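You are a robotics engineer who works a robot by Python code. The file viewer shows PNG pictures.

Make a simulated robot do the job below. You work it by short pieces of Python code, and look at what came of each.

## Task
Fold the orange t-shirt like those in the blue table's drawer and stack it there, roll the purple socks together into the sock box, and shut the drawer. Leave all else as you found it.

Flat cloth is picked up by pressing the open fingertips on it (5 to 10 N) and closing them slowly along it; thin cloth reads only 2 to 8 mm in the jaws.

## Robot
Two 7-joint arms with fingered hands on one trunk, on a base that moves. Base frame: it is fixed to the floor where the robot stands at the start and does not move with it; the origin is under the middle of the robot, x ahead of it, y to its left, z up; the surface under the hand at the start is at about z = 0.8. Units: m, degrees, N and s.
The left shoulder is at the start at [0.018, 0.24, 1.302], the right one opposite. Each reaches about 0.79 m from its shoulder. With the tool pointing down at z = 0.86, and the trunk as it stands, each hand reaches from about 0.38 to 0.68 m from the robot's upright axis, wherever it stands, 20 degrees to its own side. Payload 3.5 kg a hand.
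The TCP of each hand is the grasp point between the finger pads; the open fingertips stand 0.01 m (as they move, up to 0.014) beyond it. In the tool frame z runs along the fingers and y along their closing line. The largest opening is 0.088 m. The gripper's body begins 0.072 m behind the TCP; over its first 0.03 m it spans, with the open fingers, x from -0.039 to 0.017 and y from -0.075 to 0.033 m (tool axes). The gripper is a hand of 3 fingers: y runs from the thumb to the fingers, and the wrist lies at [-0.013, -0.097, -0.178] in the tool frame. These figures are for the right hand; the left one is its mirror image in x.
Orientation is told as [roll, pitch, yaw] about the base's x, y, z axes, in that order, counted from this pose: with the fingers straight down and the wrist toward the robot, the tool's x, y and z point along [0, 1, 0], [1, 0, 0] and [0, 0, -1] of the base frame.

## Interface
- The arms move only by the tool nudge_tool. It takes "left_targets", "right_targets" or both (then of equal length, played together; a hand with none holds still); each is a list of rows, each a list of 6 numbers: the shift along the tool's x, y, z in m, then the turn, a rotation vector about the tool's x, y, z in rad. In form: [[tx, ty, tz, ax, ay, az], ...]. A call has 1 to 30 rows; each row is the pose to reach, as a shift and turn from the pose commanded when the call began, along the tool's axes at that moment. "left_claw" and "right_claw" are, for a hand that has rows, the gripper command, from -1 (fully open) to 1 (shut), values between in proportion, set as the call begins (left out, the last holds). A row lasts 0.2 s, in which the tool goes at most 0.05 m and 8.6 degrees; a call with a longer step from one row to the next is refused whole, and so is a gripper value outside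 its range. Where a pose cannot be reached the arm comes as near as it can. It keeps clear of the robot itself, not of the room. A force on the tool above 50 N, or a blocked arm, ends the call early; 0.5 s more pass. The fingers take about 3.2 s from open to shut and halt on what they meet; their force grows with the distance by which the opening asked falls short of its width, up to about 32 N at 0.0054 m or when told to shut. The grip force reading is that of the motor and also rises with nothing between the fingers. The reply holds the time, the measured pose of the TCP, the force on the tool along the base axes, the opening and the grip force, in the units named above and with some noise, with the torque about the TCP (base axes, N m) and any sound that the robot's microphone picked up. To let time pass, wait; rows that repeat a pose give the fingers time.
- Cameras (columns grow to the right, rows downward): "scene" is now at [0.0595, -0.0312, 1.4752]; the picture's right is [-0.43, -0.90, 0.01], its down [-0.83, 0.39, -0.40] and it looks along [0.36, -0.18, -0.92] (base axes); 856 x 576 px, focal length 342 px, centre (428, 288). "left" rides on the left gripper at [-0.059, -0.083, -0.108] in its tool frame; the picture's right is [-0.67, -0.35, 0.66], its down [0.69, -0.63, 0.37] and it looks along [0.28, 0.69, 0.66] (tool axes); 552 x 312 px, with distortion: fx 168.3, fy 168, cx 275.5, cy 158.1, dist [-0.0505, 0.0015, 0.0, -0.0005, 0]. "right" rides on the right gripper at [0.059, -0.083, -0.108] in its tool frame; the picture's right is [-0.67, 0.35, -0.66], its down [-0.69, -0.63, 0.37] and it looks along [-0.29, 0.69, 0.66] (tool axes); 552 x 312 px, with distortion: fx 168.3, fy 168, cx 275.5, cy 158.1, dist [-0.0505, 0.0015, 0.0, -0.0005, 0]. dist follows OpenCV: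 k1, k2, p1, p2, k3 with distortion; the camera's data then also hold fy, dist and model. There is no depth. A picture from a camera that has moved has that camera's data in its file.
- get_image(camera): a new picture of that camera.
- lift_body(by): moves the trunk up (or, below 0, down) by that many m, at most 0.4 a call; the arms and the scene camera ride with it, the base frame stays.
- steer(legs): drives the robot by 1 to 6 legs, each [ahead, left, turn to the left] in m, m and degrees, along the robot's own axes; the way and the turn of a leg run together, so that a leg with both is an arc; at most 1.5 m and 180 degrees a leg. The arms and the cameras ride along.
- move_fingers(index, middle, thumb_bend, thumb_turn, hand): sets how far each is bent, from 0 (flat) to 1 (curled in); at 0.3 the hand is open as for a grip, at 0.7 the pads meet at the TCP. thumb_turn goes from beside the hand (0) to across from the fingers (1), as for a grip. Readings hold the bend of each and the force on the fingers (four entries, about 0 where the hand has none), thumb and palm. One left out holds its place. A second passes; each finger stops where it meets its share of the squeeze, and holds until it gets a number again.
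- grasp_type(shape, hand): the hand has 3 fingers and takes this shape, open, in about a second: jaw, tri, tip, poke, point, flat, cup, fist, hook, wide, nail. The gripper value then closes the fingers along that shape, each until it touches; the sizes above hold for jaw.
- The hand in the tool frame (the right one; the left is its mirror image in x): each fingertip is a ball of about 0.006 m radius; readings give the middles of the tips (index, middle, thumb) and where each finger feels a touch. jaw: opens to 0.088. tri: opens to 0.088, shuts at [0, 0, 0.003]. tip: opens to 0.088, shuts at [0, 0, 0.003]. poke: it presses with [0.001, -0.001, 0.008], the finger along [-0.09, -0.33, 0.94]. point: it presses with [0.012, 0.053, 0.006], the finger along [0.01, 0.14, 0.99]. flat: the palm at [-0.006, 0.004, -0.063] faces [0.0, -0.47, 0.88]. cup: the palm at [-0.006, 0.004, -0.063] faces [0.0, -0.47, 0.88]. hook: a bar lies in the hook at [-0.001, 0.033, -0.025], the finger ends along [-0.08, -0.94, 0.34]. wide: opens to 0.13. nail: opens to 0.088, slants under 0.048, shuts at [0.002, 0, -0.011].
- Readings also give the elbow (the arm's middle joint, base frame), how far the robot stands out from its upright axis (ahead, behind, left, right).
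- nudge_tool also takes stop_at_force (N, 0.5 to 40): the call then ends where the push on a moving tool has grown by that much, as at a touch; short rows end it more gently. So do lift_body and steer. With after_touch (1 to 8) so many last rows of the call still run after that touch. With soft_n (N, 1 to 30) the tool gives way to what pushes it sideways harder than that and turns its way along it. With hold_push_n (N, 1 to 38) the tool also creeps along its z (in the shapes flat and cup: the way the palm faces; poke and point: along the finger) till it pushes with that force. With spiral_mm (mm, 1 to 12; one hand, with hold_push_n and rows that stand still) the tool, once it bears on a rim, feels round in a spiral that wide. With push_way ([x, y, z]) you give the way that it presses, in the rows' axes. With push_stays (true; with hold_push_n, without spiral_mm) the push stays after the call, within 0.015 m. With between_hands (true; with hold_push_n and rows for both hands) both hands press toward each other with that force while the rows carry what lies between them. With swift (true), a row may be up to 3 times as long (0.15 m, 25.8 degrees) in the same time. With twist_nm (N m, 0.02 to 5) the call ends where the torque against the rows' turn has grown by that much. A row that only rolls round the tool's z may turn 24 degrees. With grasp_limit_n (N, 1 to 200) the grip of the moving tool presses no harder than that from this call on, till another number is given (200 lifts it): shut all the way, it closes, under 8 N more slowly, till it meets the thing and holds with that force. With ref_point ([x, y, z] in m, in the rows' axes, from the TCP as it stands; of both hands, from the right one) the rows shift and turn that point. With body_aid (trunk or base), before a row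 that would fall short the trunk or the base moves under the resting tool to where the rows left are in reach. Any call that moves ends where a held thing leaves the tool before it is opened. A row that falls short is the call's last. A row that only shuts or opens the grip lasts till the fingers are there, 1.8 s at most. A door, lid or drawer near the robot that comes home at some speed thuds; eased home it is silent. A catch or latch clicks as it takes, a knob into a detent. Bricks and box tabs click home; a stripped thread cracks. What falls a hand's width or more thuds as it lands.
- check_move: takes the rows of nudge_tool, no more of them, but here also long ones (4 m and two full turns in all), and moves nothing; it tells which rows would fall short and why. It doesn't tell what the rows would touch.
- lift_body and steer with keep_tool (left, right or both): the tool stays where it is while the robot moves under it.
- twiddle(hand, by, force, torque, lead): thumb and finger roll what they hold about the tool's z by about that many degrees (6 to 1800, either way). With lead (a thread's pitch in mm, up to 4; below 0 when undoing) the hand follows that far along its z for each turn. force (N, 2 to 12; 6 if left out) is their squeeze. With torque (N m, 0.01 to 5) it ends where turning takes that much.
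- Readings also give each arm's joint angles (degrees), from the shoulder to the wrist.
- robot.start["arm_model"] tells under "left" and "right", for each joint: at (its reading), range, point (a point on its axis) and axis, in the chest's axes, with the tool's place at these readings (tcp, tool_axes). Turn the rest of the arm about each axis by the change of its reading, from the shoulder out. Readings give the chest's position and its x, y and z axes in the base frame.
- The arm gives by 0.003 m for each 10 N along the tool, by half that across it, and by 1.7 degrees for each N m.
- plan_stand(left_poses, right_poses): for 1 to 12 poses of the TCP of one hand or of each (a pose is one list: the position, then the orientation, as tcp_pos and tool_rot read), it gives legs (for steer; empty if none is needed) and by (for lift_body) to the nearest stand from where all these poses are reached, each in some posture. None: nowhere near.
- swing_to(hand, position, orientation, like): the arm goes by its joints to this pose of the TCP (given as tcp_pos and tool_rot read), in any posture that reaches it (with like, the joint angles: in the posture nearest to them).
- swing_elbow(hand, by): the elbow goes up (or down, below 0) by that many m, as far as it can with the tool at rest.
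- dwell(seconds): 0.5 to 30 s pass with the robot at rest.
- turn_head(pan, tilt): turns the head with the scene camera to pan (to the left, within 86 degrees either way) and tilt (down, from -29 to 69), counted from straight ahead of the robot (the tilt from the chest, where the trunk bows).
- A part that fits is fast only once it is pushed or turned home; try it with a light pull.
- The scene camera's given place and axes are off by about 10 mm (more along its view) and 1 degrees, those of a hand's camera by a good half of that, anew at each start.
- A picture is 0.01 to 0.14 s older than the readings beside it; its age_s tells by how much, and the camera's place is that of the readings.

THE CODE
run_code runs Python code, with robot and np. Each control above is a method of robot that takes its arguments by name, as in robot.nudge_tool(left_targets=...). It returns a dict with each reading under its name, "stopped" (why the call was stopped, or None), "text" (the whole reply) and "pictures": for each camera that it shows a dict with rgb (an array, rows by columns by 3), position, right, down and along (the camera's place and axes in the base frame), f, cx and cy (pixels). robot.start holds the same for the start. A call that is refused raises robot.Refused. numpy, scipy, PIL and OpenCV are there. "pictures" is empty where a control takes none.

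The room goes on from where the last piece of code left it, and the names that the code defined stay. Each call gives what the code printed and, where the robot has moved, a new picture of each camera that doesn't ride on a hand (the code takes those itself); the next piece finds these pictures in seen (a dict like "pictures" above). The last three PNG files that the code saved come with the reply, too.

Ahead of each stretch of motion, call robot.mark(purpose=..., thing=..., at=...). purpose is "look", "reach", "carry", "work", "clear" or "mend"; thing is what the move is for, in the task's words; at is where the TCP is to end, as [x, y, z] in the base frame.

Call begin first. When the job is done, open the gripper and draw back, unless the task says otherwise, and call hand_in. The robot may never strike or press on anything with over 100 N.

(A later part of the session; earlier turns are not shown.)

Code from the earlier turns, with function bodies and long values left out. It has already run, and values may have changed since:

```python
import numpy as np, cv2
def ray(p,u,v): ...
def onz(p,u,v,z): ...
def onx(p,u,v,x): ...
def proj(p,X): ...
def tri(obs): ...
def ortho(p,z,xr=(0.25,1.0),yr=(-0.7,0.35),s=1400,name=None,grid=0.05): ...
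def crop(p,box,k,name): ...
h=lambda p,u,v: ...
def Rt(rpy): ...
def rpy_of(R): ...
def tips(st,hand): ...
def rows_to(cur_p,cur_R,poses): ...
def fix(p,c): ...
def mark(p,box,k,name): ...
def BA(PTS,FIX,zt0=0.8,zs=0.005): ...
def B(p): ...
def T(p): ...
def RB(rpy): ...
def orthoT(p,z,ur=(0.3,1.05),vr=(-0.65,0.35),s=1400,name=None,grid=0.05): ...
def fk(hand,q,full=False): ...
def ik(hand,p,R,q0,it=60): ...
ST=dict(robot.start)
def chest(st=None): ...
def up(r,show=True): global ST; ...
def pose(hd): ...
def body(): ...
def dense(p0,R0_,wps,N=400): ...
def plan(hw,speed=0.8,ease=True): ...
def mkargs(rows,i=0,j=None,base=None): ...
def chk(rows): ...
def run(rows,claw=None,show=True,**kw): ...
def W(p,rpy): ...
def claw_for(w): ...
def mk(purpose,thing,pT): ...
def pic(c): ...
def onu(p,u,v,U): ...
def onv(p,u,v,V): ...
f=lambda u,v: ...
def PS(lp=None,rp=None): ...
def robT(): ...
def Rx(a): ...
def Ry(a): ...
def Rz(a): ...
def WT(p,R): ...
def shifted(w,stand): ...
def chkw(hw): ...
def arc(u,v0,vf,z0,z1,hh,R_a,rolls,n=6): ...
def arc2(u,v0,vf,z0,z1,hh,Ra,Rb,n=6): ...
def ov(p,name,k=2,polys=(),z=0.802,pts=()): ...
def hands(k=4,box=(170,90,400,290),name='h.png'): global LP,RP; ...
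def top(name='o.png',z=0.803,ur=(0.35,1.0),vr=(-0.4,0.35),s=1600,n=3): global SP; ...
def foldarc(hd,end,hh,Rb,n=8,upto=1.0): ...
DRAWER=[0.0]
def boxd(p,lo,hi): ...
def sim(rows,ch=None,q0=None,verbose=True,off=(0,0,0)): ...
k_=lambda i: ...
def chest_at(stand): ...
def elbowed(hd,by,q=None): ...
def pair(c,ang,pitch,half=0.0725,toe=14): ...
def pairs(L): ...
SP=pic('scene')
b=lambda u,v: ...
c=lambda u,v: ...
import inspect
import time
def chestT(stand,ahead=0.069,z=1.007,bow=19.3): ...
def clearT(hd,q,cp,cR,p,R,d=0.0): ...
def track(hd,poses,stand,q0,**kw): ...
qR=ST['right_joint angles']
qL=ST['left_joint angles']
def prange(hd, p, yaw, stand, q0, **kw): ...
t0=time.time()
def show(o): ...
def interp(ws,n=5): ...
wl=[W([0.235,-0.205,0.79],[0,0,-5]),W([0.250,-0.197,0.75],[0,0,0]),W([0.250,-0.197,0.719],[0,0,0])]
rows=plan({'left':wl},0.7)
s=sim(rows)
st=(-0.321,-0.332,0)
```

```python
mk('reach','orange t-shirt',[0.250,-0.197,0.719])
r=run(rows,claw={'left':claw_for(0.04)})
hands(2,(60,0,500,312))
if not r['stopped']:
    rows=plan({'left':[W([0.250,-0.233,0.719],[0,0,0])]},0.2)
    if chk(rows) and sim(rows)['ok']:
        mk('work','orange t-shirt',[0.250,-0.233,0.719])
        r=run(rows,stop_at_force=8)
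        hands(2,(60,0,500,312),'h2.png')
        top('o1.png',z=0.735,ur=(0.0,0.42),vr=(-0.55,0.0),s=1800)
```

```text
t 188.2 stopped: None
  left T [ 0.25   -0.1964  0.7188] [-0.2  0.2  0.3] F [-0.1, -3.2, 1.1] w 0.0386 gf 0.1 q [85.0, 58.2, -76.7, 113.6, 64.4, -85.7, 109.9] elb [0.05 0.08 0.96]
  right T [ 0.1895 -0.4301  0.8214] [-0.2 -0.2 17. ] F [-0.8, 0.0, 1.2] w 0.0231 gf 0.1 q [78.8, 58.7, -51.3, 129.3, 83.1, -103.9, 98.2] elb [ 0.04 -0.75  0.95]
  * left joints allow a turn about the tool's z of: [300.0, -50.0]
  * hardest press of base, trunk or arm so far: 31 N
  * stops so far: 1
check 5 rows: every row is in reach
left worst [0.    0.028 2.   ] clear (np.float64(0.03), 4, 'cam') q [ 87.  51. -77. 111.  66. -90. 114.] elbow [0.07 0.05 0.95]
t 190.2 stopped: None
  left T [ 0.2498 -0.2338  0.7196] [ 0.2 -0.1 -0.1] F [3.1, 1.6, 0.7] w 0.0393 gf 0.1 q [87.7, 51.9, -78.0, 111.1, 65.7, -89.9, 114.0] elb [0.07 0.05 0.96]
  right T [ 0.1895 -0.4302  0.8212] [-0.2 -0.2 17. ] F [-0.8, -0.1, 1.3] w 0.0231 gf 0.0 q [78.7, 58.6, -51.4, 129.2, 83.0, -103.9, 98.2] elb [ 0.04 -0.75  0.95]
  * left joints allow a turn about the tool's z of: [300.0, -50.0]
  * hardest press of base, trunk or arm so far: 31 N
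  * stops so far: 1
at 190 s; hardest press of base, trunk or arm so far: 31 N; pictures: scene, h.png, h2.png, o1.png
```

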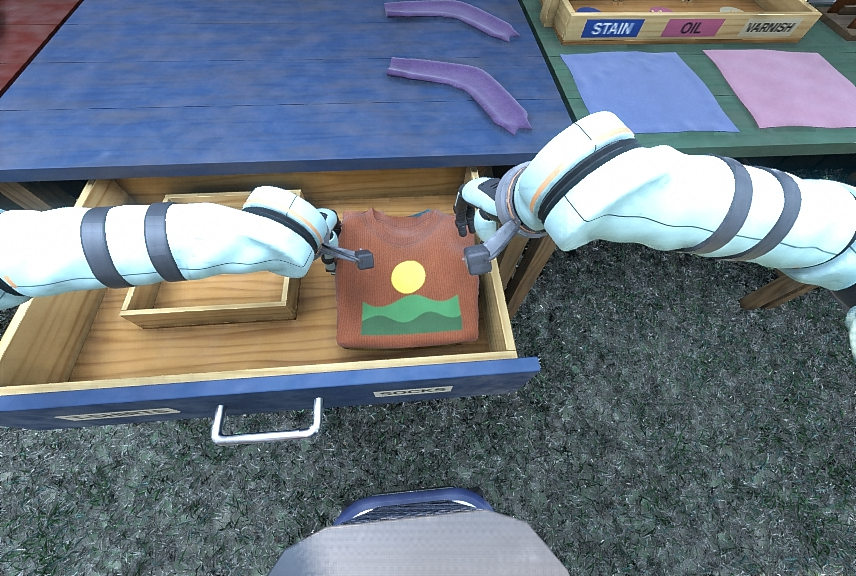

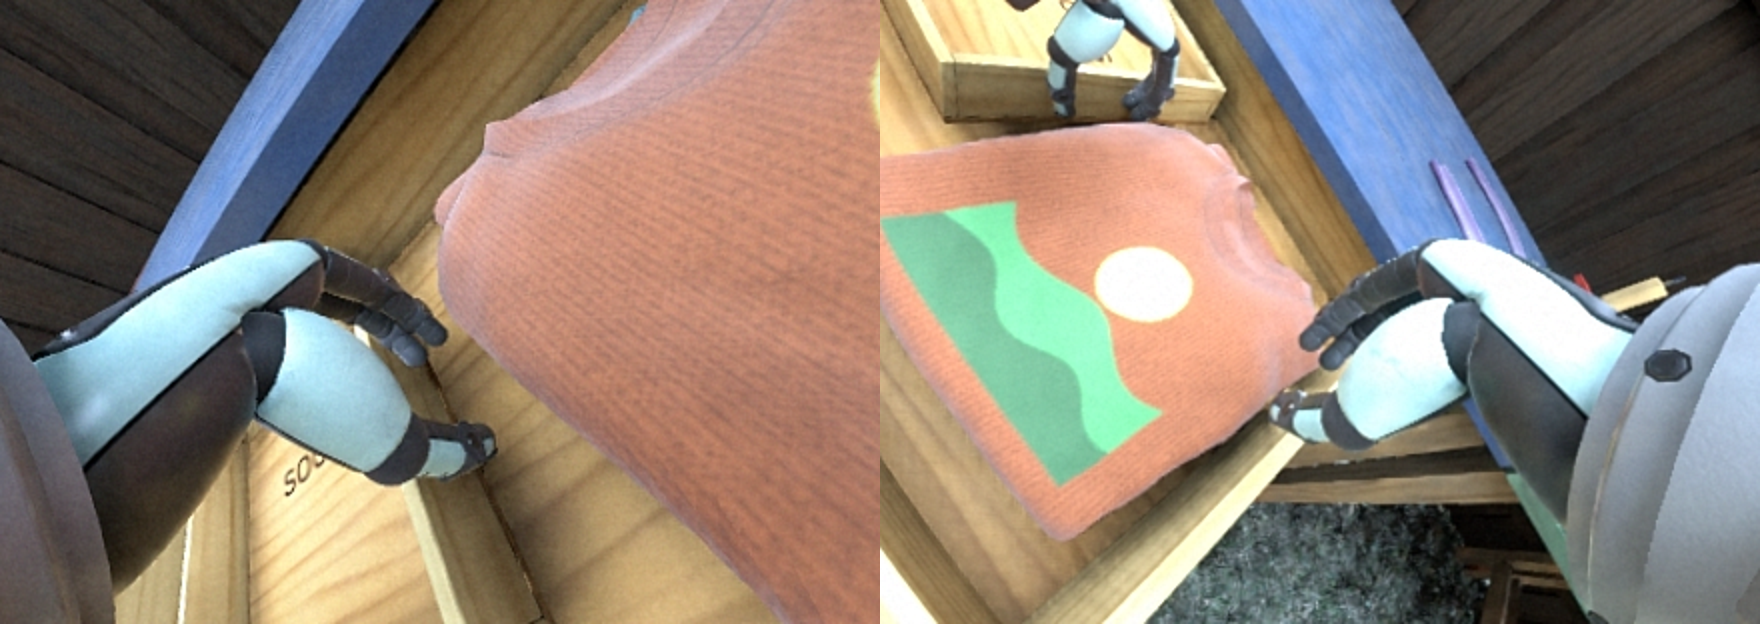

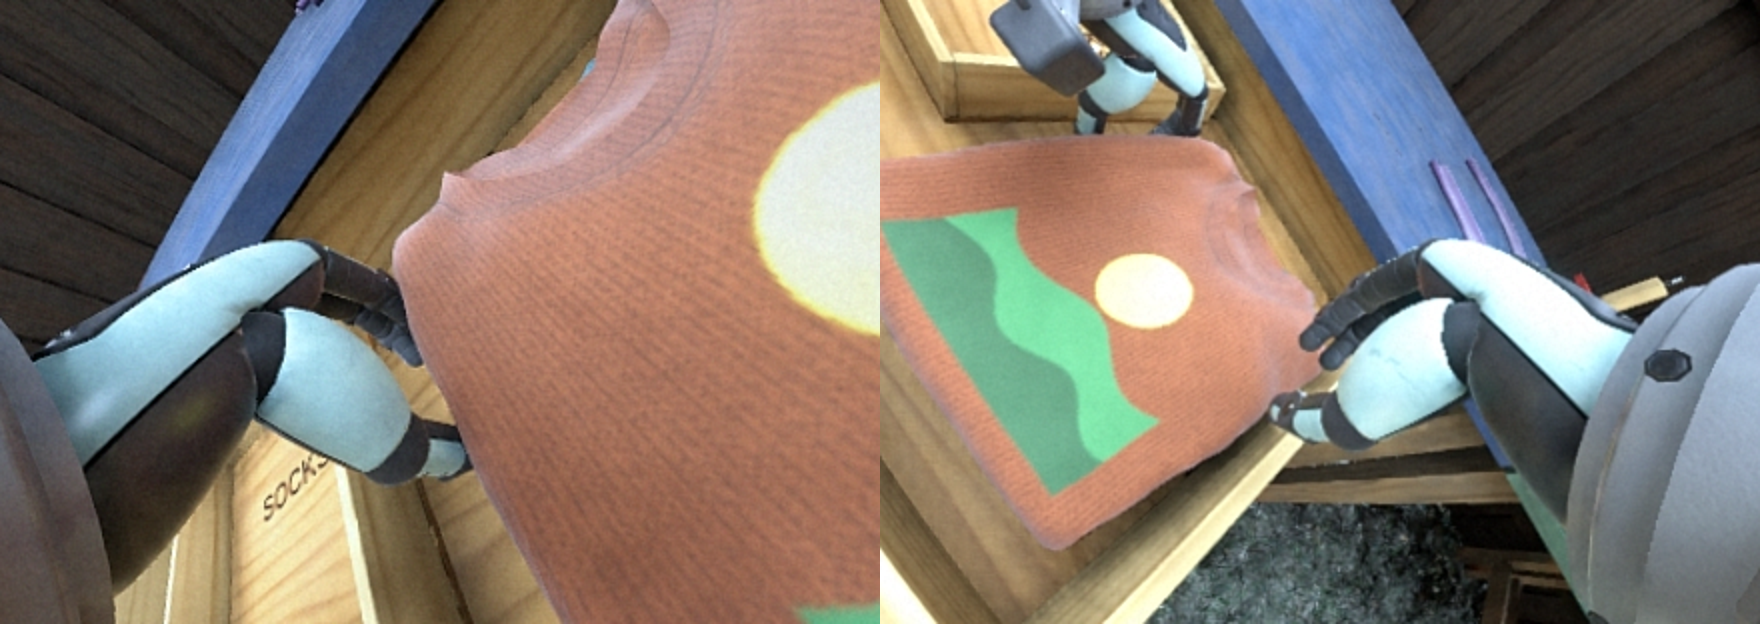

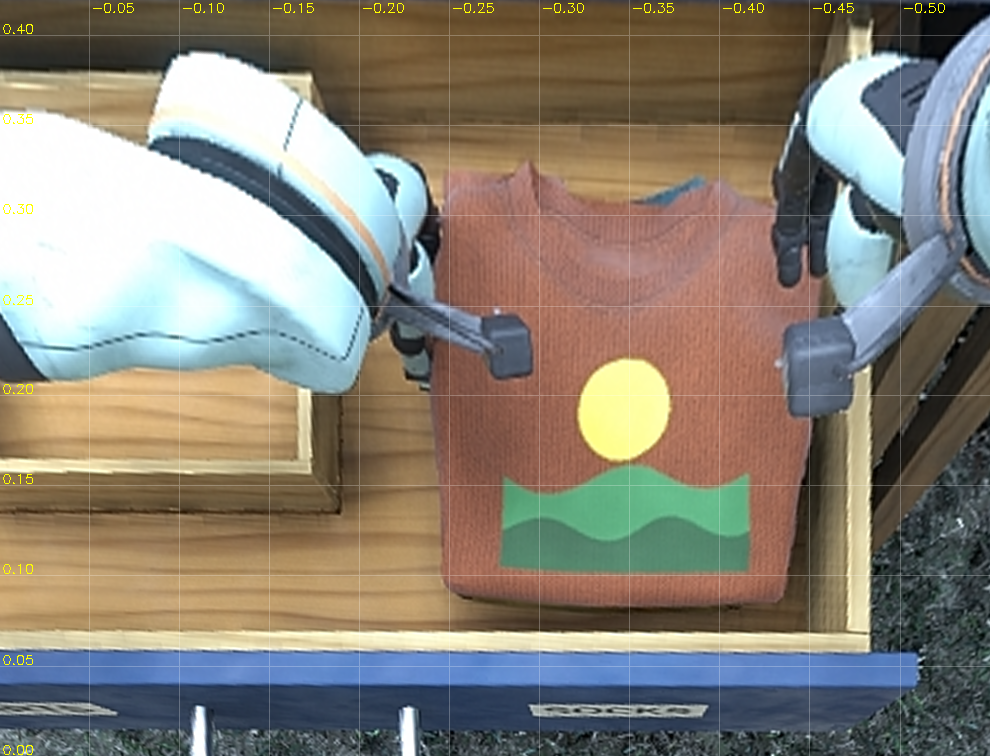

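```python
wl=[W([0.250,-0.214,0.728],[0,0,0]),W([0.235,-0.215,0.81],[0,0,-10]),W([0.10,-0.32,0.835],[0,0,-58]),W([0.003,-0.36,0.80],[0,0,-88]),W([0.003,-0.36,0.745],[0,0,-90])]
wr=[W([0.195,-0.44,0.835],[0,0,19]),W([0.225,-0.48,0.875],[0,0,30]),W([0.27,-0.54,0.905],[0,0,46]),W([0.285,-0.555,0.91],[0,0,52]),W([0.29,-0.56,0.91],[0,0,53])]
rows=plan({'left':wl,'right':wr},0.8)
if chk(rows) and sim(rows)['ok']:
    mk('reach','drawer',[0.003,-0.36,0.745])
    r=run(rows)
    hands(2,(60,0,500,312))
    top('o1.png',z=0.735,ur=(0.0,0.42),vr=(-0.55,0.0),s=1800)
```

```text
check 17 rows: every row is in reach
left worst [ 0.     0.015 15.   ] clear (np.float64(0.037), 0, 'cam') q [ 85.  43. -76. 135.  76. -66.  40.] elbow [0.08 0.02 0.93]
right worst [ 0.     0.042 11.   ] clear (np.float64(0.143), 0, 'cam') q [ 76.  68. -30.  93. 120. -93.  13.] elbow [ 0.02 -0.78  0.98]
t 194.1 stopped: None
  left T [ 0.0027 -0.3596  0.7441] [  0.2  -0.1 -89.9] F [1.4, 0.9, 0.4] w 0.0395 gf 0.1 q [85.4, 44.3, -76.4, 135.6, 75.7, -65.7, 40.9] elb [0.08 0.02 0.93]
  right T [ 0.2899 -0.5604  0.9101] [-0.1  0.1 52.9] F [-0.1, 1.2, 0.7] w 0.0231 gf 0.0 q [77.0, 67.7, -30.3, 92.8, 120.4, -93.3, 14.3] elb [ 0.01 -0.78  0.98]
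  * left joints allow a turn about the tool's z of: [270.0, -70.0]
  * right joints allow a turn about the tool's z of: [150.0, -60.0]
  * hardest press of base, trunk or arm so far: 31 N
  * stops so far: 1
at 194 s; hardest press of base, trunk or arm so far: 31 N; pictures: scene, h.png, o1.png
```

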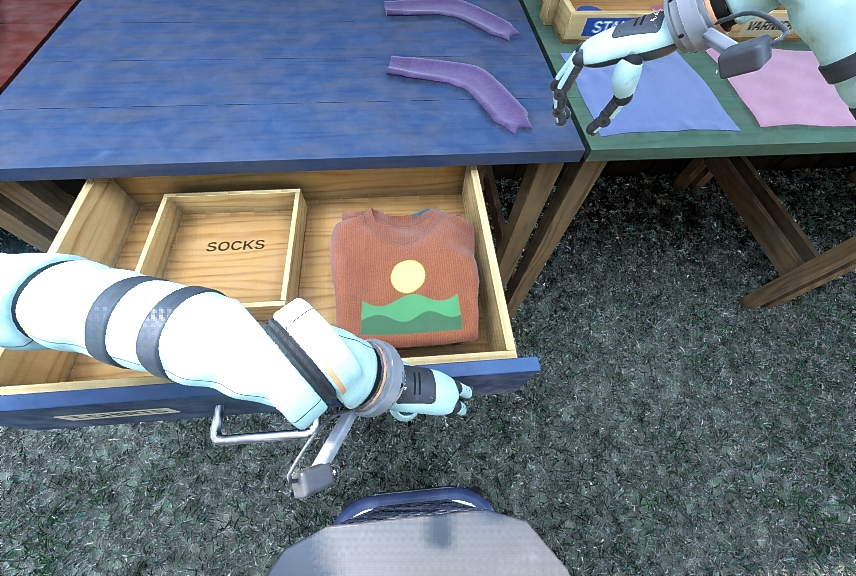

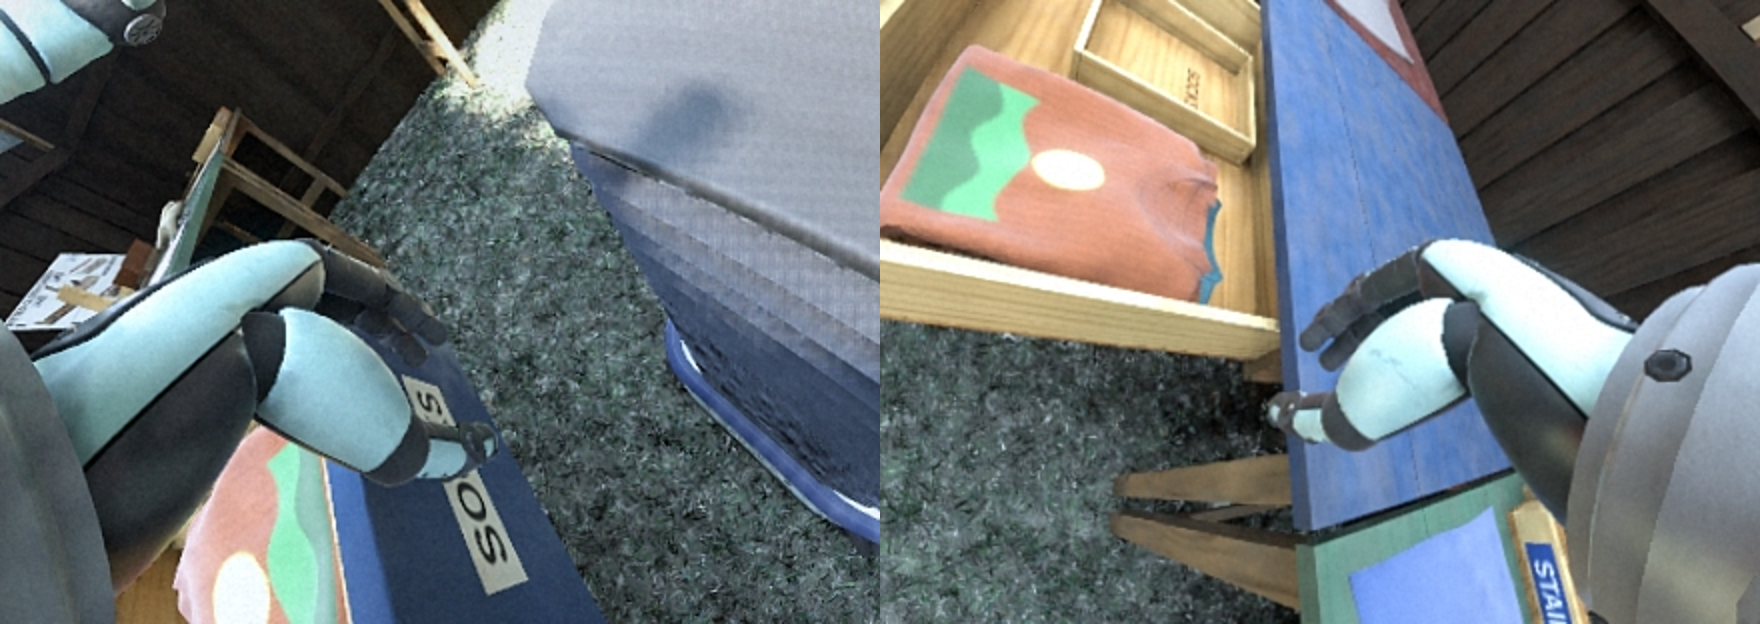

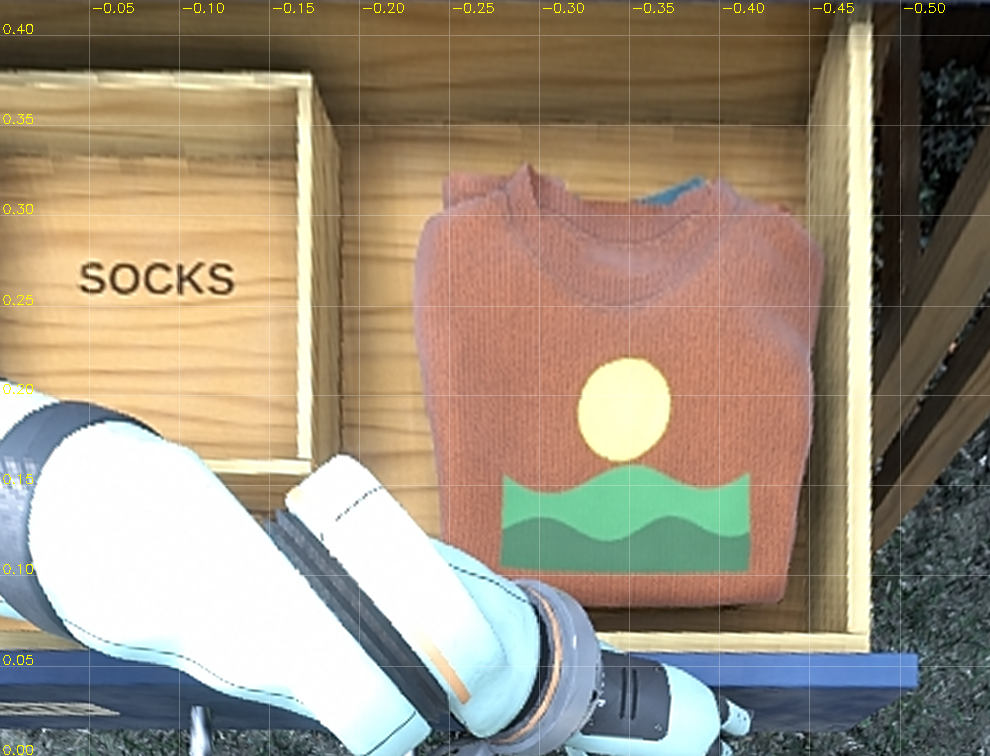

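```python
def rpx(x,y): return (52+(x-880)/2,y/2)
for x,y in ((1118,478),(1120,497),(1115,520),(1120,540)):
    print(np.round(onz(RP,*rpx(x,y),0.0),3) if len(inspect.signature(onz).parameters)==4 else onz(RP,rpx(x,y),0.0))
mark(RP,(40,0,300,200),5,'a.png')
mark(SP,(300,160,560,380),5,'b.png')
```

```text
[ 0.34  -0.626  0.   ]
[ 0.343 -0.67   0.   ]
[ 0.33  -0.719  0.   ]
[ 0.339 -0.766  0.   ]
at 194 s; hardest press of base, trunk or arm so far: 31 N; pictures: a.png, b.png
```

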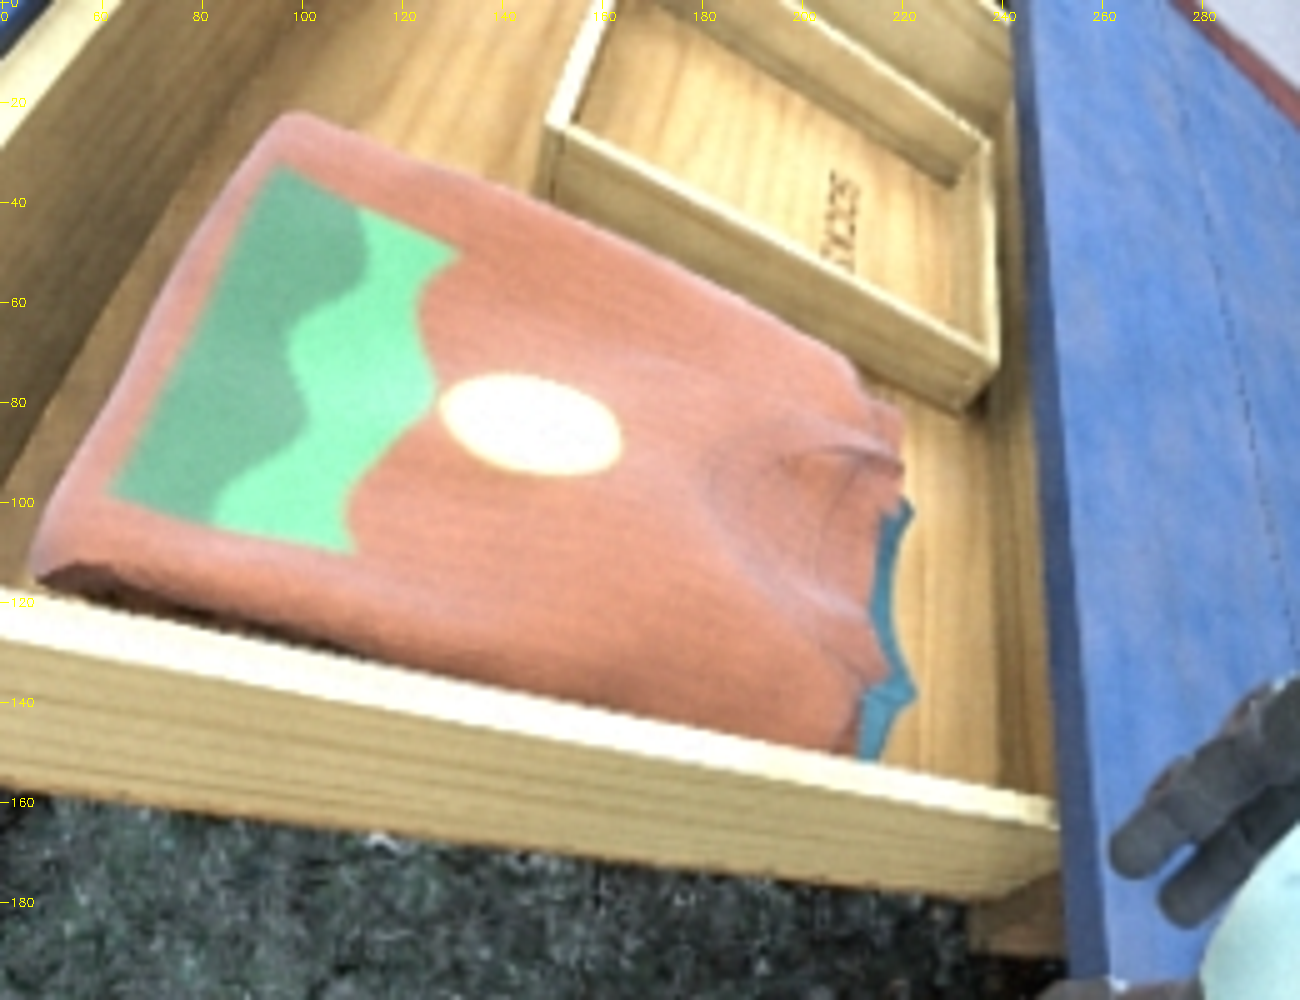

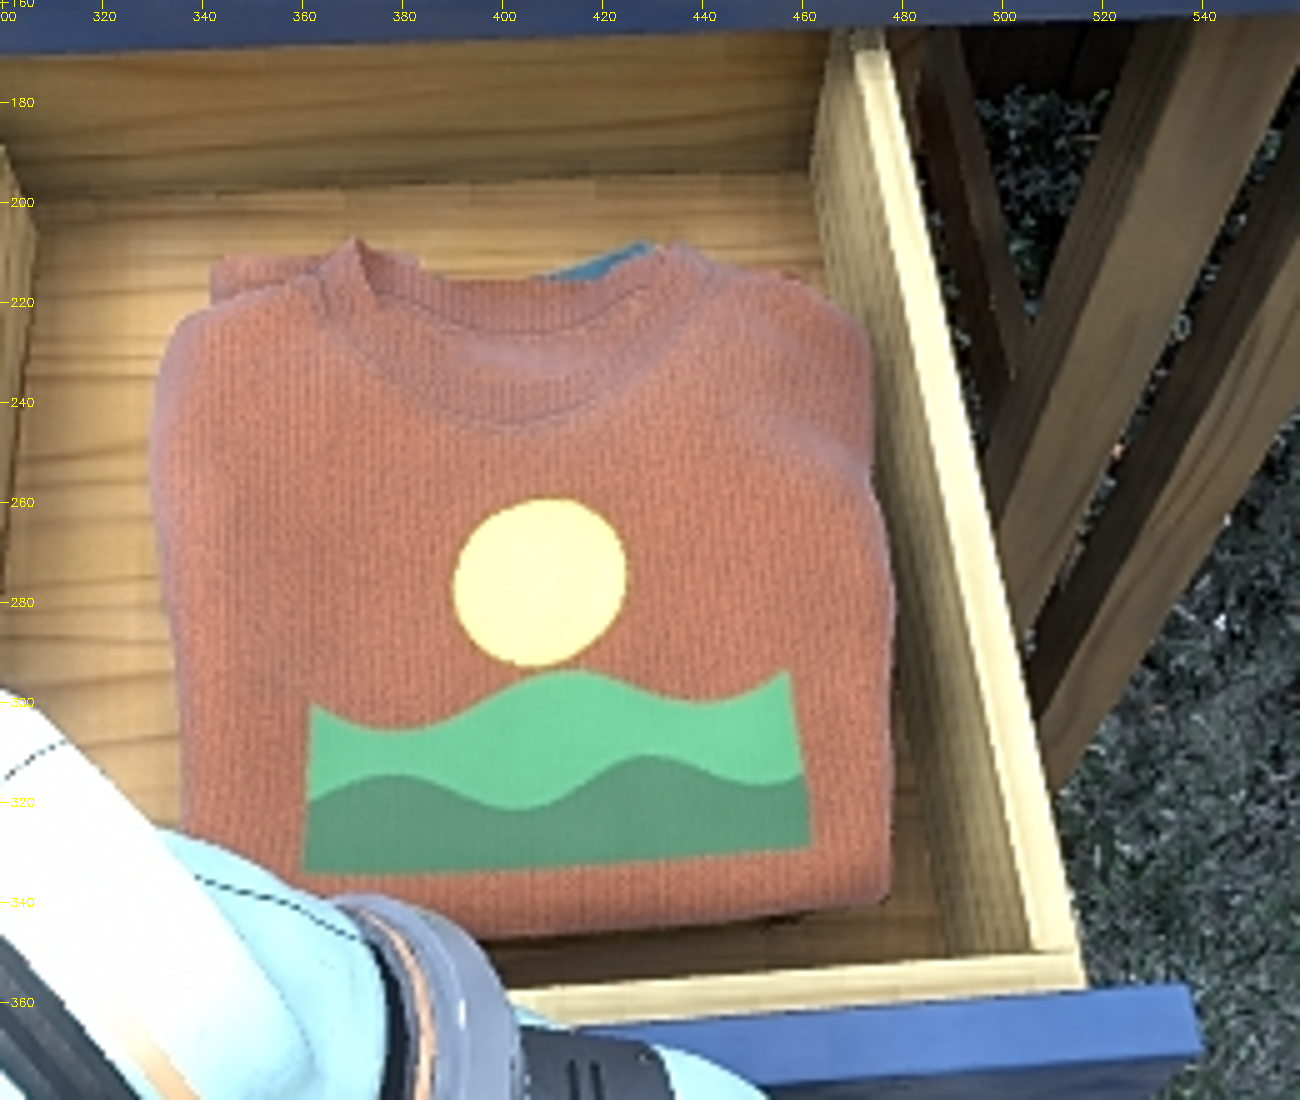

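```python
X,e=tri([(SP,370.5,207.5),(RP,220,93)]);print('collar peak',T(X),e)
wl=[W([0.03,-0.36,0.745],[0,0,-90]),W([0.325,-0.36,0.745],[0,0,-90])]
r1=plan({'left':[W([0.028,-0.36,0.745],[0,0,-90])]},0.2)
# eased profile: slow at the touch, quicker in the middle, slow at the end
steps=[0.008,0.008,0.008,0.012,0.016]+[0.02]*11+[0.016,0.013,0.010,0.007,0.004]
us=0.003+np.cumsum(steps);print(us[-1])
rows={'left':[W([u,-0.36,0.745],[0,0,-90]) for u in us]}
ok=chk(rows) and sim(rows)['ok'];print(ok)
if ok and T(X)[2]<0.768:
    mk('work','drawer',[us[-1],-0.36,0.745])
    r=run(rows)
    hands(2,(60,0,500,312))
```

```text
collar peak [ 0.326  -0.293   0.7373] [0.0003, 0.0003]
0.325
check 21 rows: every row is in reach
left worst [0.   0.06 1.  ] clear (np.float64(0.056), 20, 'cam') q [ 95.  24. -64.  48. 127. -75. -35.] elbow [ 0.11 -0.09  0.94]
True
t 198.7 stopped: None
  left T [ 0.3252 -0.3623  0.7444] [  0.1  -0.1 -90.5] F [-3.0, 1.5, 0.2] w 0.0397 gf 0.0 q [94.1, 24.2, -62.3, 48.5, 125.4, -76.2, -34.6] elb [ 0.1  -0.09  0.94]
  right T [ 0.2901 -0.5606  0.9099] [-0.1  0.1 52.9] F [0.3, 0.5, 0.7] w 0.0231 gf 0.0 q [76.9, 67.8, -30.3, 92.9, 120.3, -93.3, 14.4] elb [ 0.01 -0.78  0.98]
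  * left joints allow a turn about the tool's z of: [10.0, -150.0]
  * hardest press of base, trunk or arm so far: 31 N
  * stops so far: 1
at 199 s; hardest press of base, trunk or arm so far: 31 N; pictures: scene, h.png
```

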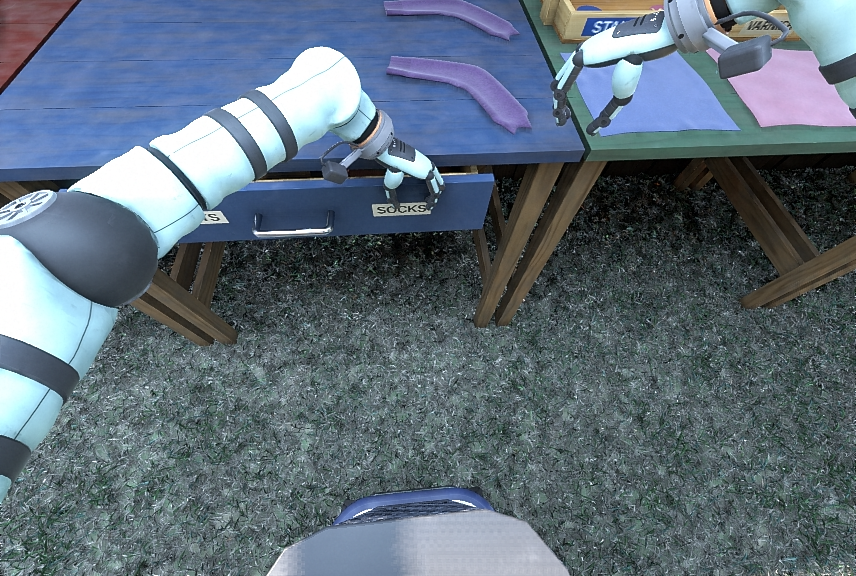

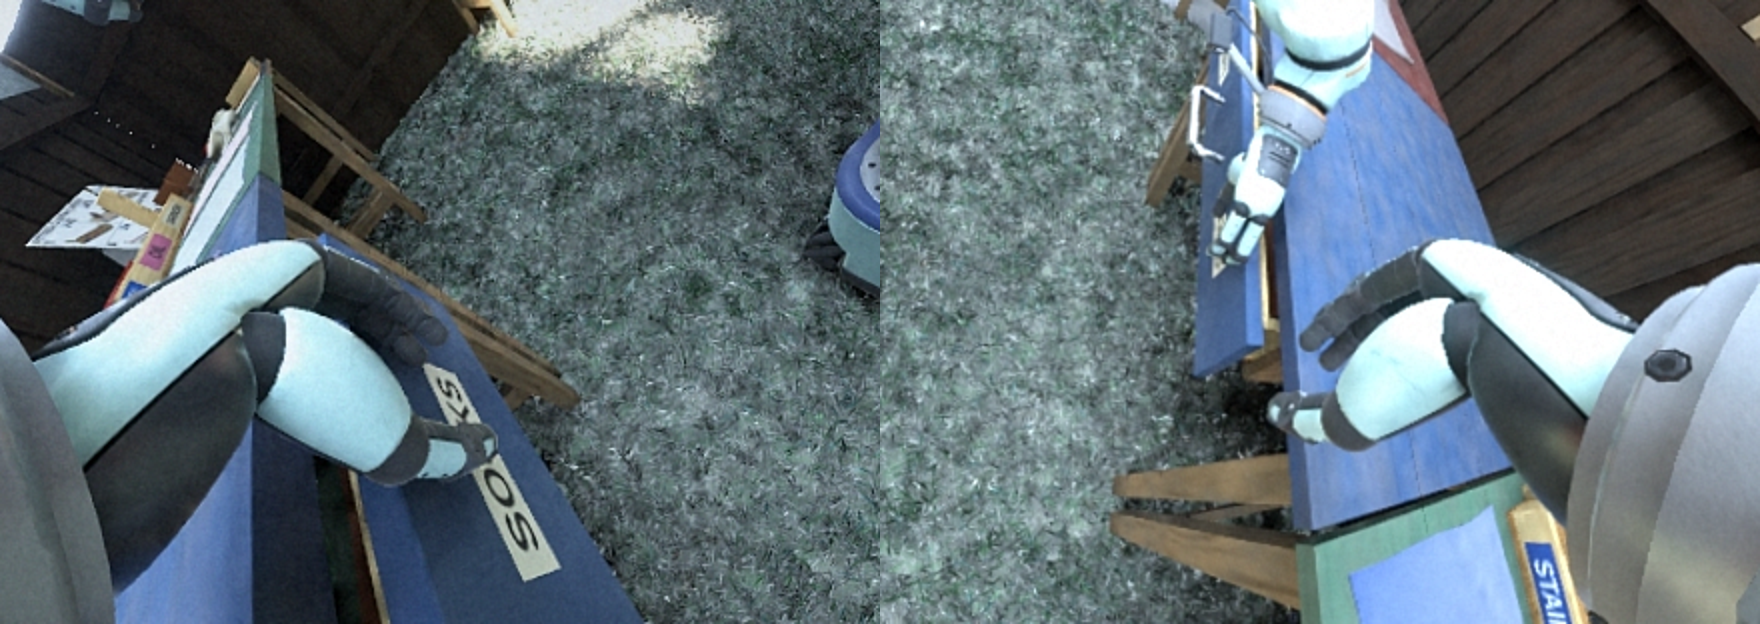

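```python
DRAWER[0]=0.042
(u0,v0),hh=robT();print(u0,v0,hh)
lpx=lambda x,y:(60+x/2,y/2)
for x,y,z in ((803,256,0.06),(830,272,0.02),(875,292,0.02),(830,205,0.15),(845,160,0.22)):
    print(T(onz(LP,*lpx(x,y),z))-[u0,v0,0])
print(PS([([0.85,-0.355,0.815],[0,0,-90])],[([0.735,-0.585,0.815],[0,0,40])]))
print(PS([([0.85,-0.355,0.815],[0,0,-80])],None))
for stand in [(0.12,-0.37,-13),(0.11,-0.36,-15),(0.10,-0.35,-18)]:
    print(stand)
    a=([stand[0]+0.55,stand[1]+0.05,0.9],[0,0,-29])
    o=track('left',interp([a,([0.85,-0.355,0.9],[0,0,-90]),([0.85,-0.355,0.815],[0,0,-90])]),stand,qL);print('  L',show(o[-3:]))
    a=([stand[0]+0.55,stand[1]-0.2,0.9],[0,0,5])
    o=track('right',interp([a,([0.735,-0.587,0.9],[0,0,40]),([0.735,-0.587,0.815],[0,0,40])]),stand,ST['right_joint angles']);print('  R',show(o[-3:]))
```

```text
-0.32070018129826194 -0.3317227814233776 0.10000000000000053
[ 0.2212 -0.181   0.06  ]
[ 0.2063 -0.1407  0.02  ]
[ 0.2008 -0.0706  0.02  ]
[ 0.1696 -0.1871  0.15  ]
[ 0.1385 -0.1978  0.22  ]
legs: [[0.45, -0.075, 0.0], [0.0, 0.0, -15.0]] by: 0.0
legs: [[0.45, -0.075, 0.0], [0.0, 0.0, -15.0]] by: 0.0
(0.12, -0.37, -13)
  L err 0.000 clear (np.float64(0.098), 'cam') q [ 94.  43. -55.  42. 135. -91. -36.] elbow [ 0.6  -0.14  0.98]
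  R err 0.000 clear (np.float64(0.06), 'elbow') q [ 81.  44. -43.  84.  96. -81.  19.] elbow [ 0.43 -0.8   0.93]
(0.11, -0.36, -15)
  L err 0.000 clear (np.float64(0.098), 'cam') q [ 94.  44. -55.  39. 136. -91. -37.] elbow [ 0.6  -0.14  0.98]
  R err 0.000 clear (np.float64(0.063), 'elbow') q [ 84.  40. -43.  77.  97. -81.  15.] elbow [ 0.42 -0.78  0.93]
(0.1, -0.35, -18)
  L err 0.000 clear (np.float64(0.098), 'cam') q [ 94.  47. -56.  39. 137. -90. -38.] elbow [ 0.6  -0.14  0.98]
  R err 0.000 clear (np.float64(0.069), 'elbow') q [ 87.  34. -44.  68.  98. -81.   9.] elbow [ 0.41 -0.76  0.93]
at 199 s; hardest press of base, trunk or arm so far: 31 N; pictures: scene
```

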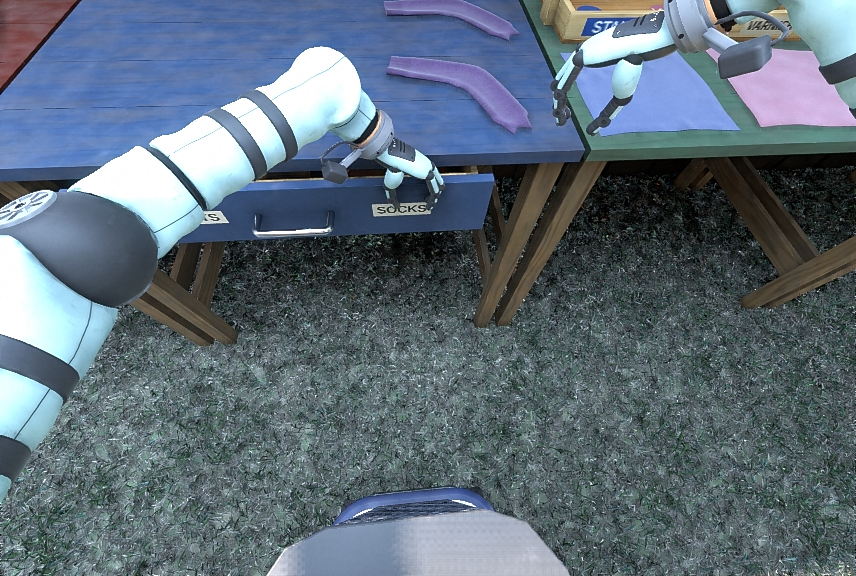

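```python
wl=[W([0.315,-0.355,0.79],[0,0,-89]),W([0.325,-0.30,0.87],[0,0,-85]),W([0.35,-0.14,0.90],[0,0,-75])]
wr=[W([0.292,-0.55,0.91],[0,0,53]),W([0.295,-0.51,0.905],[0,0,54]),W([0.30,-0.41,0.90],[0,0,55])]
rows=plan({'left':wl,'right':wr},0.85)
if chk(rows) and sim(rows)['ok']:
    mk('reach','purple socks',[0.81,-0.36,0.90])
    r=run(rows,claw={'left':claw_for(0.036),'right':claw_for(0.036)})
    if not r['stopped'] and min(ST['left_elbow'][2],ST['right_elbow'][2])>0.91:
        r=up(robot.steer(legs=[[0.437,0.014,-15.0]]));print(robT());body()
        top('o2.png',z=0.805,ur=(0.35,1.0),vr=(-0.75,-0.2),s=1600)
        hands(2,(60,0,500,312))
```

```text
check 9 rows: every row is in reach
left worst [0.   0.01 7.  ] clear (np.float64(0.083), 0, 'cam') q [ 98.  57. -57.  62. 140. -92. -22.] elbow [0.07 0.06 1.02]
right worst [0.    0.031 2.   ] clear (np.float64(0.231), 8, 'cam') q [ 88.  50. -41.  91. 107. -91.  27.] elbow [ 0.08 -0.7   0.97]
t 201.1 stopped: None
  left T [ 0.3495 -0.1388  0.901 ] [ -0.1   0.1 -74.7] F [1.2, -0.5, -0.3] w 0.0336 gf 0.0 q [98.6, 57.5, -58.1, 62.7, 140.7, -91.6, -21.3] elb [0.07 0.06 1.03]
  right T [ 0.2989 -0.4093  0.9009] [ 0.   0.1 55.2] F [0.5, -1.4, 1.9] w 0.0349 gf 0.0 q [87.9, 49.1, -39.9, 91.0, 107.4, -92.3, 27.9] elb [ 0.08 -0.7   0.97]
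  * left joints allow a turn about the tool's z of: [30.0, -170.0]
  * right joints allow a turn about the tool's z of: [140.0, -80.0]
  * hardest press of base, trunk or arm so far: 31 N
  * stops so far: 1
t 204.2 stopped: None
  left T [ 0.8097 -0.3635  0.9023] [  0.    0.3 -89.9] F [0.7, -1.1, 0.4] w 0.0336 gf 0.0 q [98.8, 57.5, -58.2, 62.9, 140.6, -91.7, -21.0] elb [ 0.59 -0.1   1.03]
  right T [ 0.6905 -0.6112  0.9015] [ 0.   0.1 40.1] F [1.6, -0.6, 1.3] w 0.0349 gf 0.0 q [87.9, 49.1, -39.9, 91.1, 107.4, -92.2, 27.9] elb [ 0.4  -0.83  0.97]
  * hardest press of base, trunk or arm so far: 31 N
  * stops so far: 1
(array([ 0.1079, -0.3712]), -14.799999999999999)
trunk travel left (down, up) [-0.098, 0.356]
robot x, y, heading [0.0692, -0.3768, -20.7]
stands out [0.72, 0.25, 0.46, 0.44]
chest position [0.1402, -0.404, 1.0065]
chest axes [[0.8813, -0.3369, -0.3314], [0.3569, 0.9341, -0.0005], [0.3098, -0.1178, 0.9435]]
head pan, tilt [-5.0, 42.1]
at 204 s; hardest press of base, trunk or arm so far: 31 N; pictures: scene, o2.png, h.png
```

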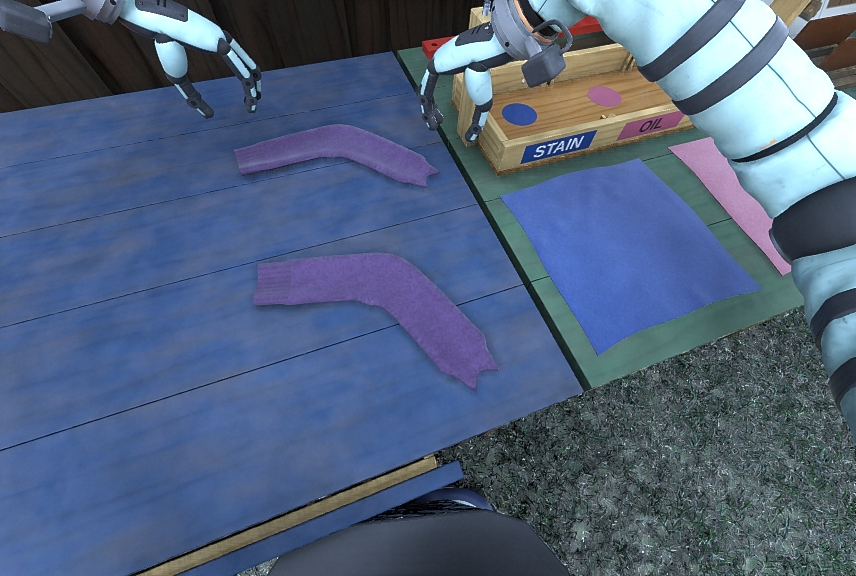

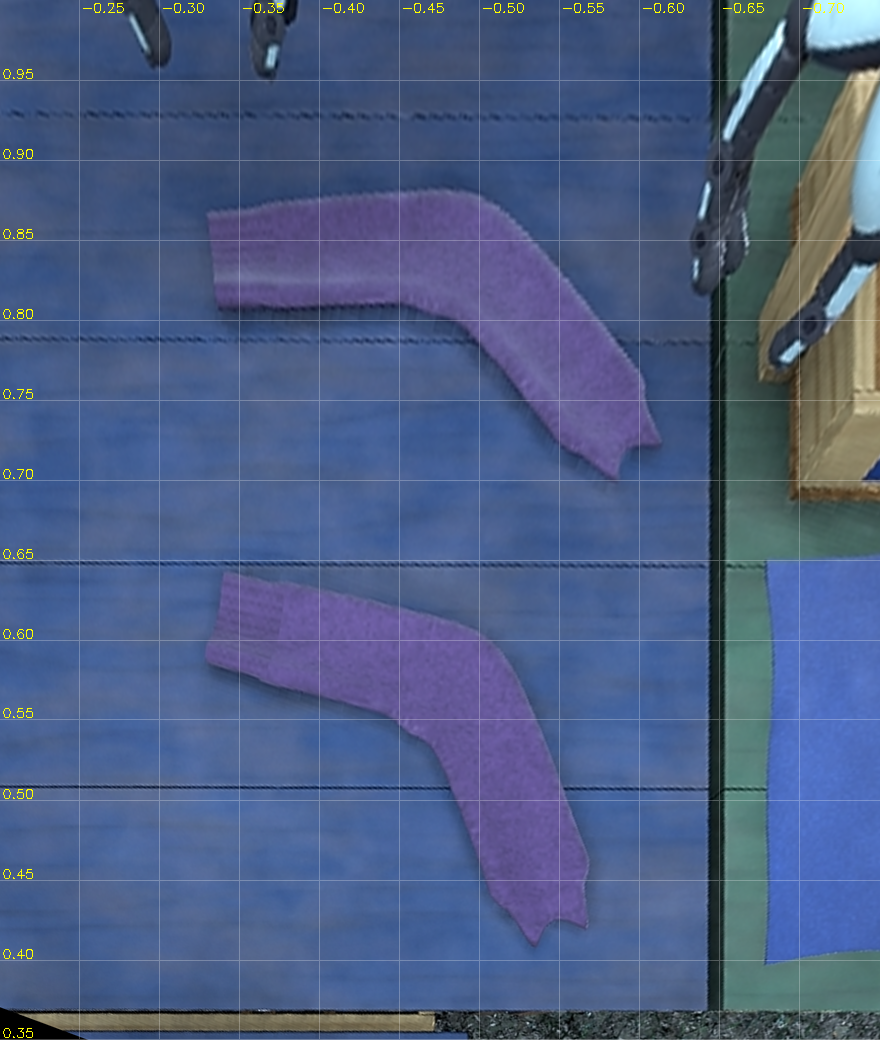

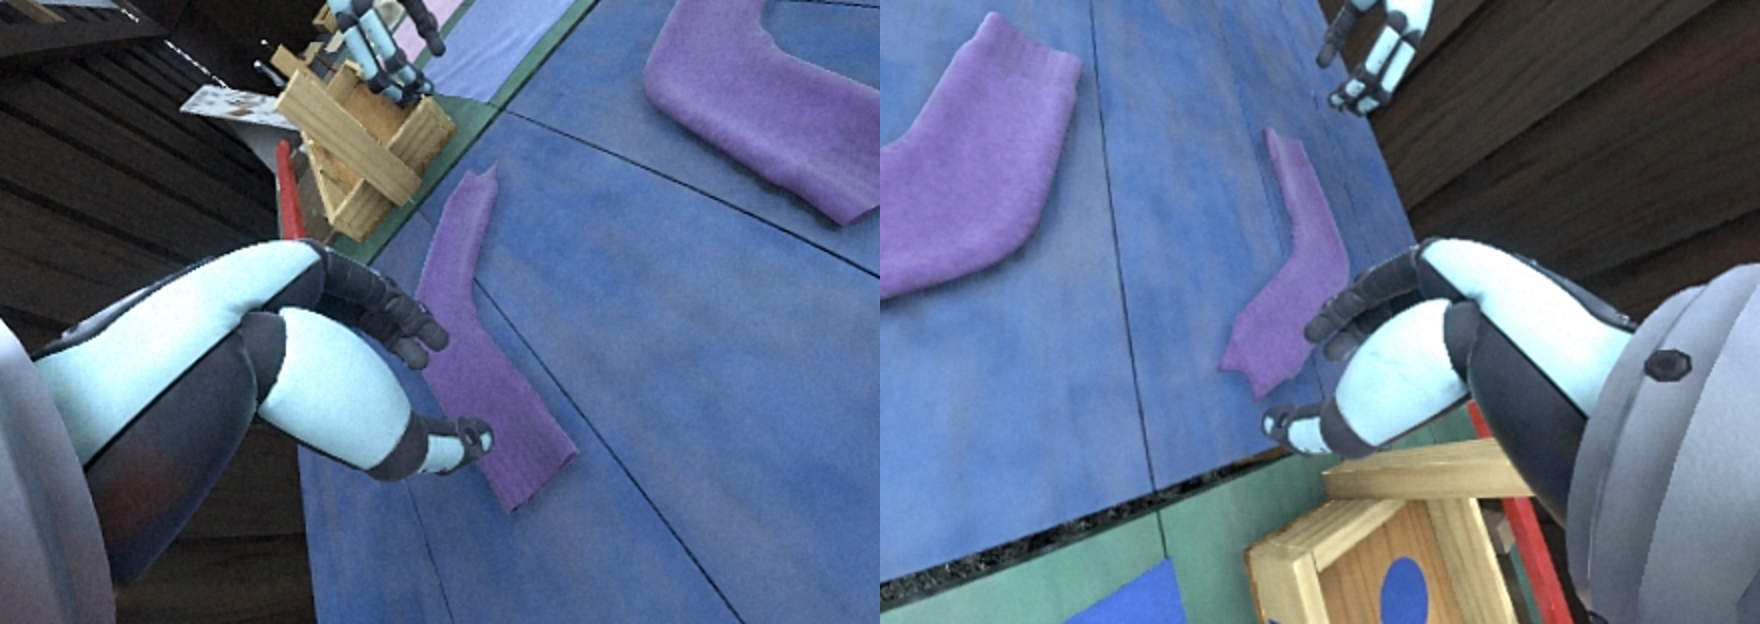

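```python
a=orthoT(LP,0.805,(0.68,0.92),(-0.65,-0.28),2200,'a.png');b=orthoT(RP,0.805,(0.68,0.92),(-0.65,-0.28),2200,'b.png')
rpx=lambda x,y:(52+(x-880)/2,y/2)
def spx(u,v,z=0.805): return proj(SP,B([u,v,z]))
for nm,obs in (('cuff near',[(LP,*lpx(578,455)),(SP,*spx(0.807,-0.337))]),('cuff far',[(LP,*lpx(512,513)),(SP,*spx(0.867,-0.330))]),
               ('toe in',[(RP,*rpx(1217,370)),(SP,*spx(0.70,-0.586)),(LP,*lpx(497,162))]),('toe out',[(RP,*rpx(1256,399)),(SP,*spx(0.722,-0.614)),(LP,*lpx(469,167))]),
               ('n cuff far',[(RP,*rpx(1081,56)),(SP,*spx(0.642,-0.341)),(LP,*lpx(846,227))]),('n cuff near',[(RP,*rpx(991,11)),(SP,*spx(0.586,-0.329))])):
    X,e=tri(obs);print(nm,T(X).round(4),e)
mark(SP,(220,230,520,410),5,'c.png')
```

```text
cuff near [ 0.8042 -0.3371  0.8068] [0.0006, 0.0006]
cuff far [ 0.8537 -0.3317  0.8132] [0.0017, 0.0017]
toe in [ 0.7007 -0.5853  0.8035] [0.0005, 0.0012, 0.001]
toe out [ 0.7205 -0.6112  0.8075] [0.0019, 0.002, 0.0009]
n cuff far [ 0.641  -0.3416  0.8088] [0.0016, 0.0016, 0.0011]
n cuff near [ 0.5873 -0.3282  0.8074] [0.0027, 0.0027]
at 204 s; hardest press of base, trunk or arm so far: 31 N; pictures: a.png, b.png, c.png
```

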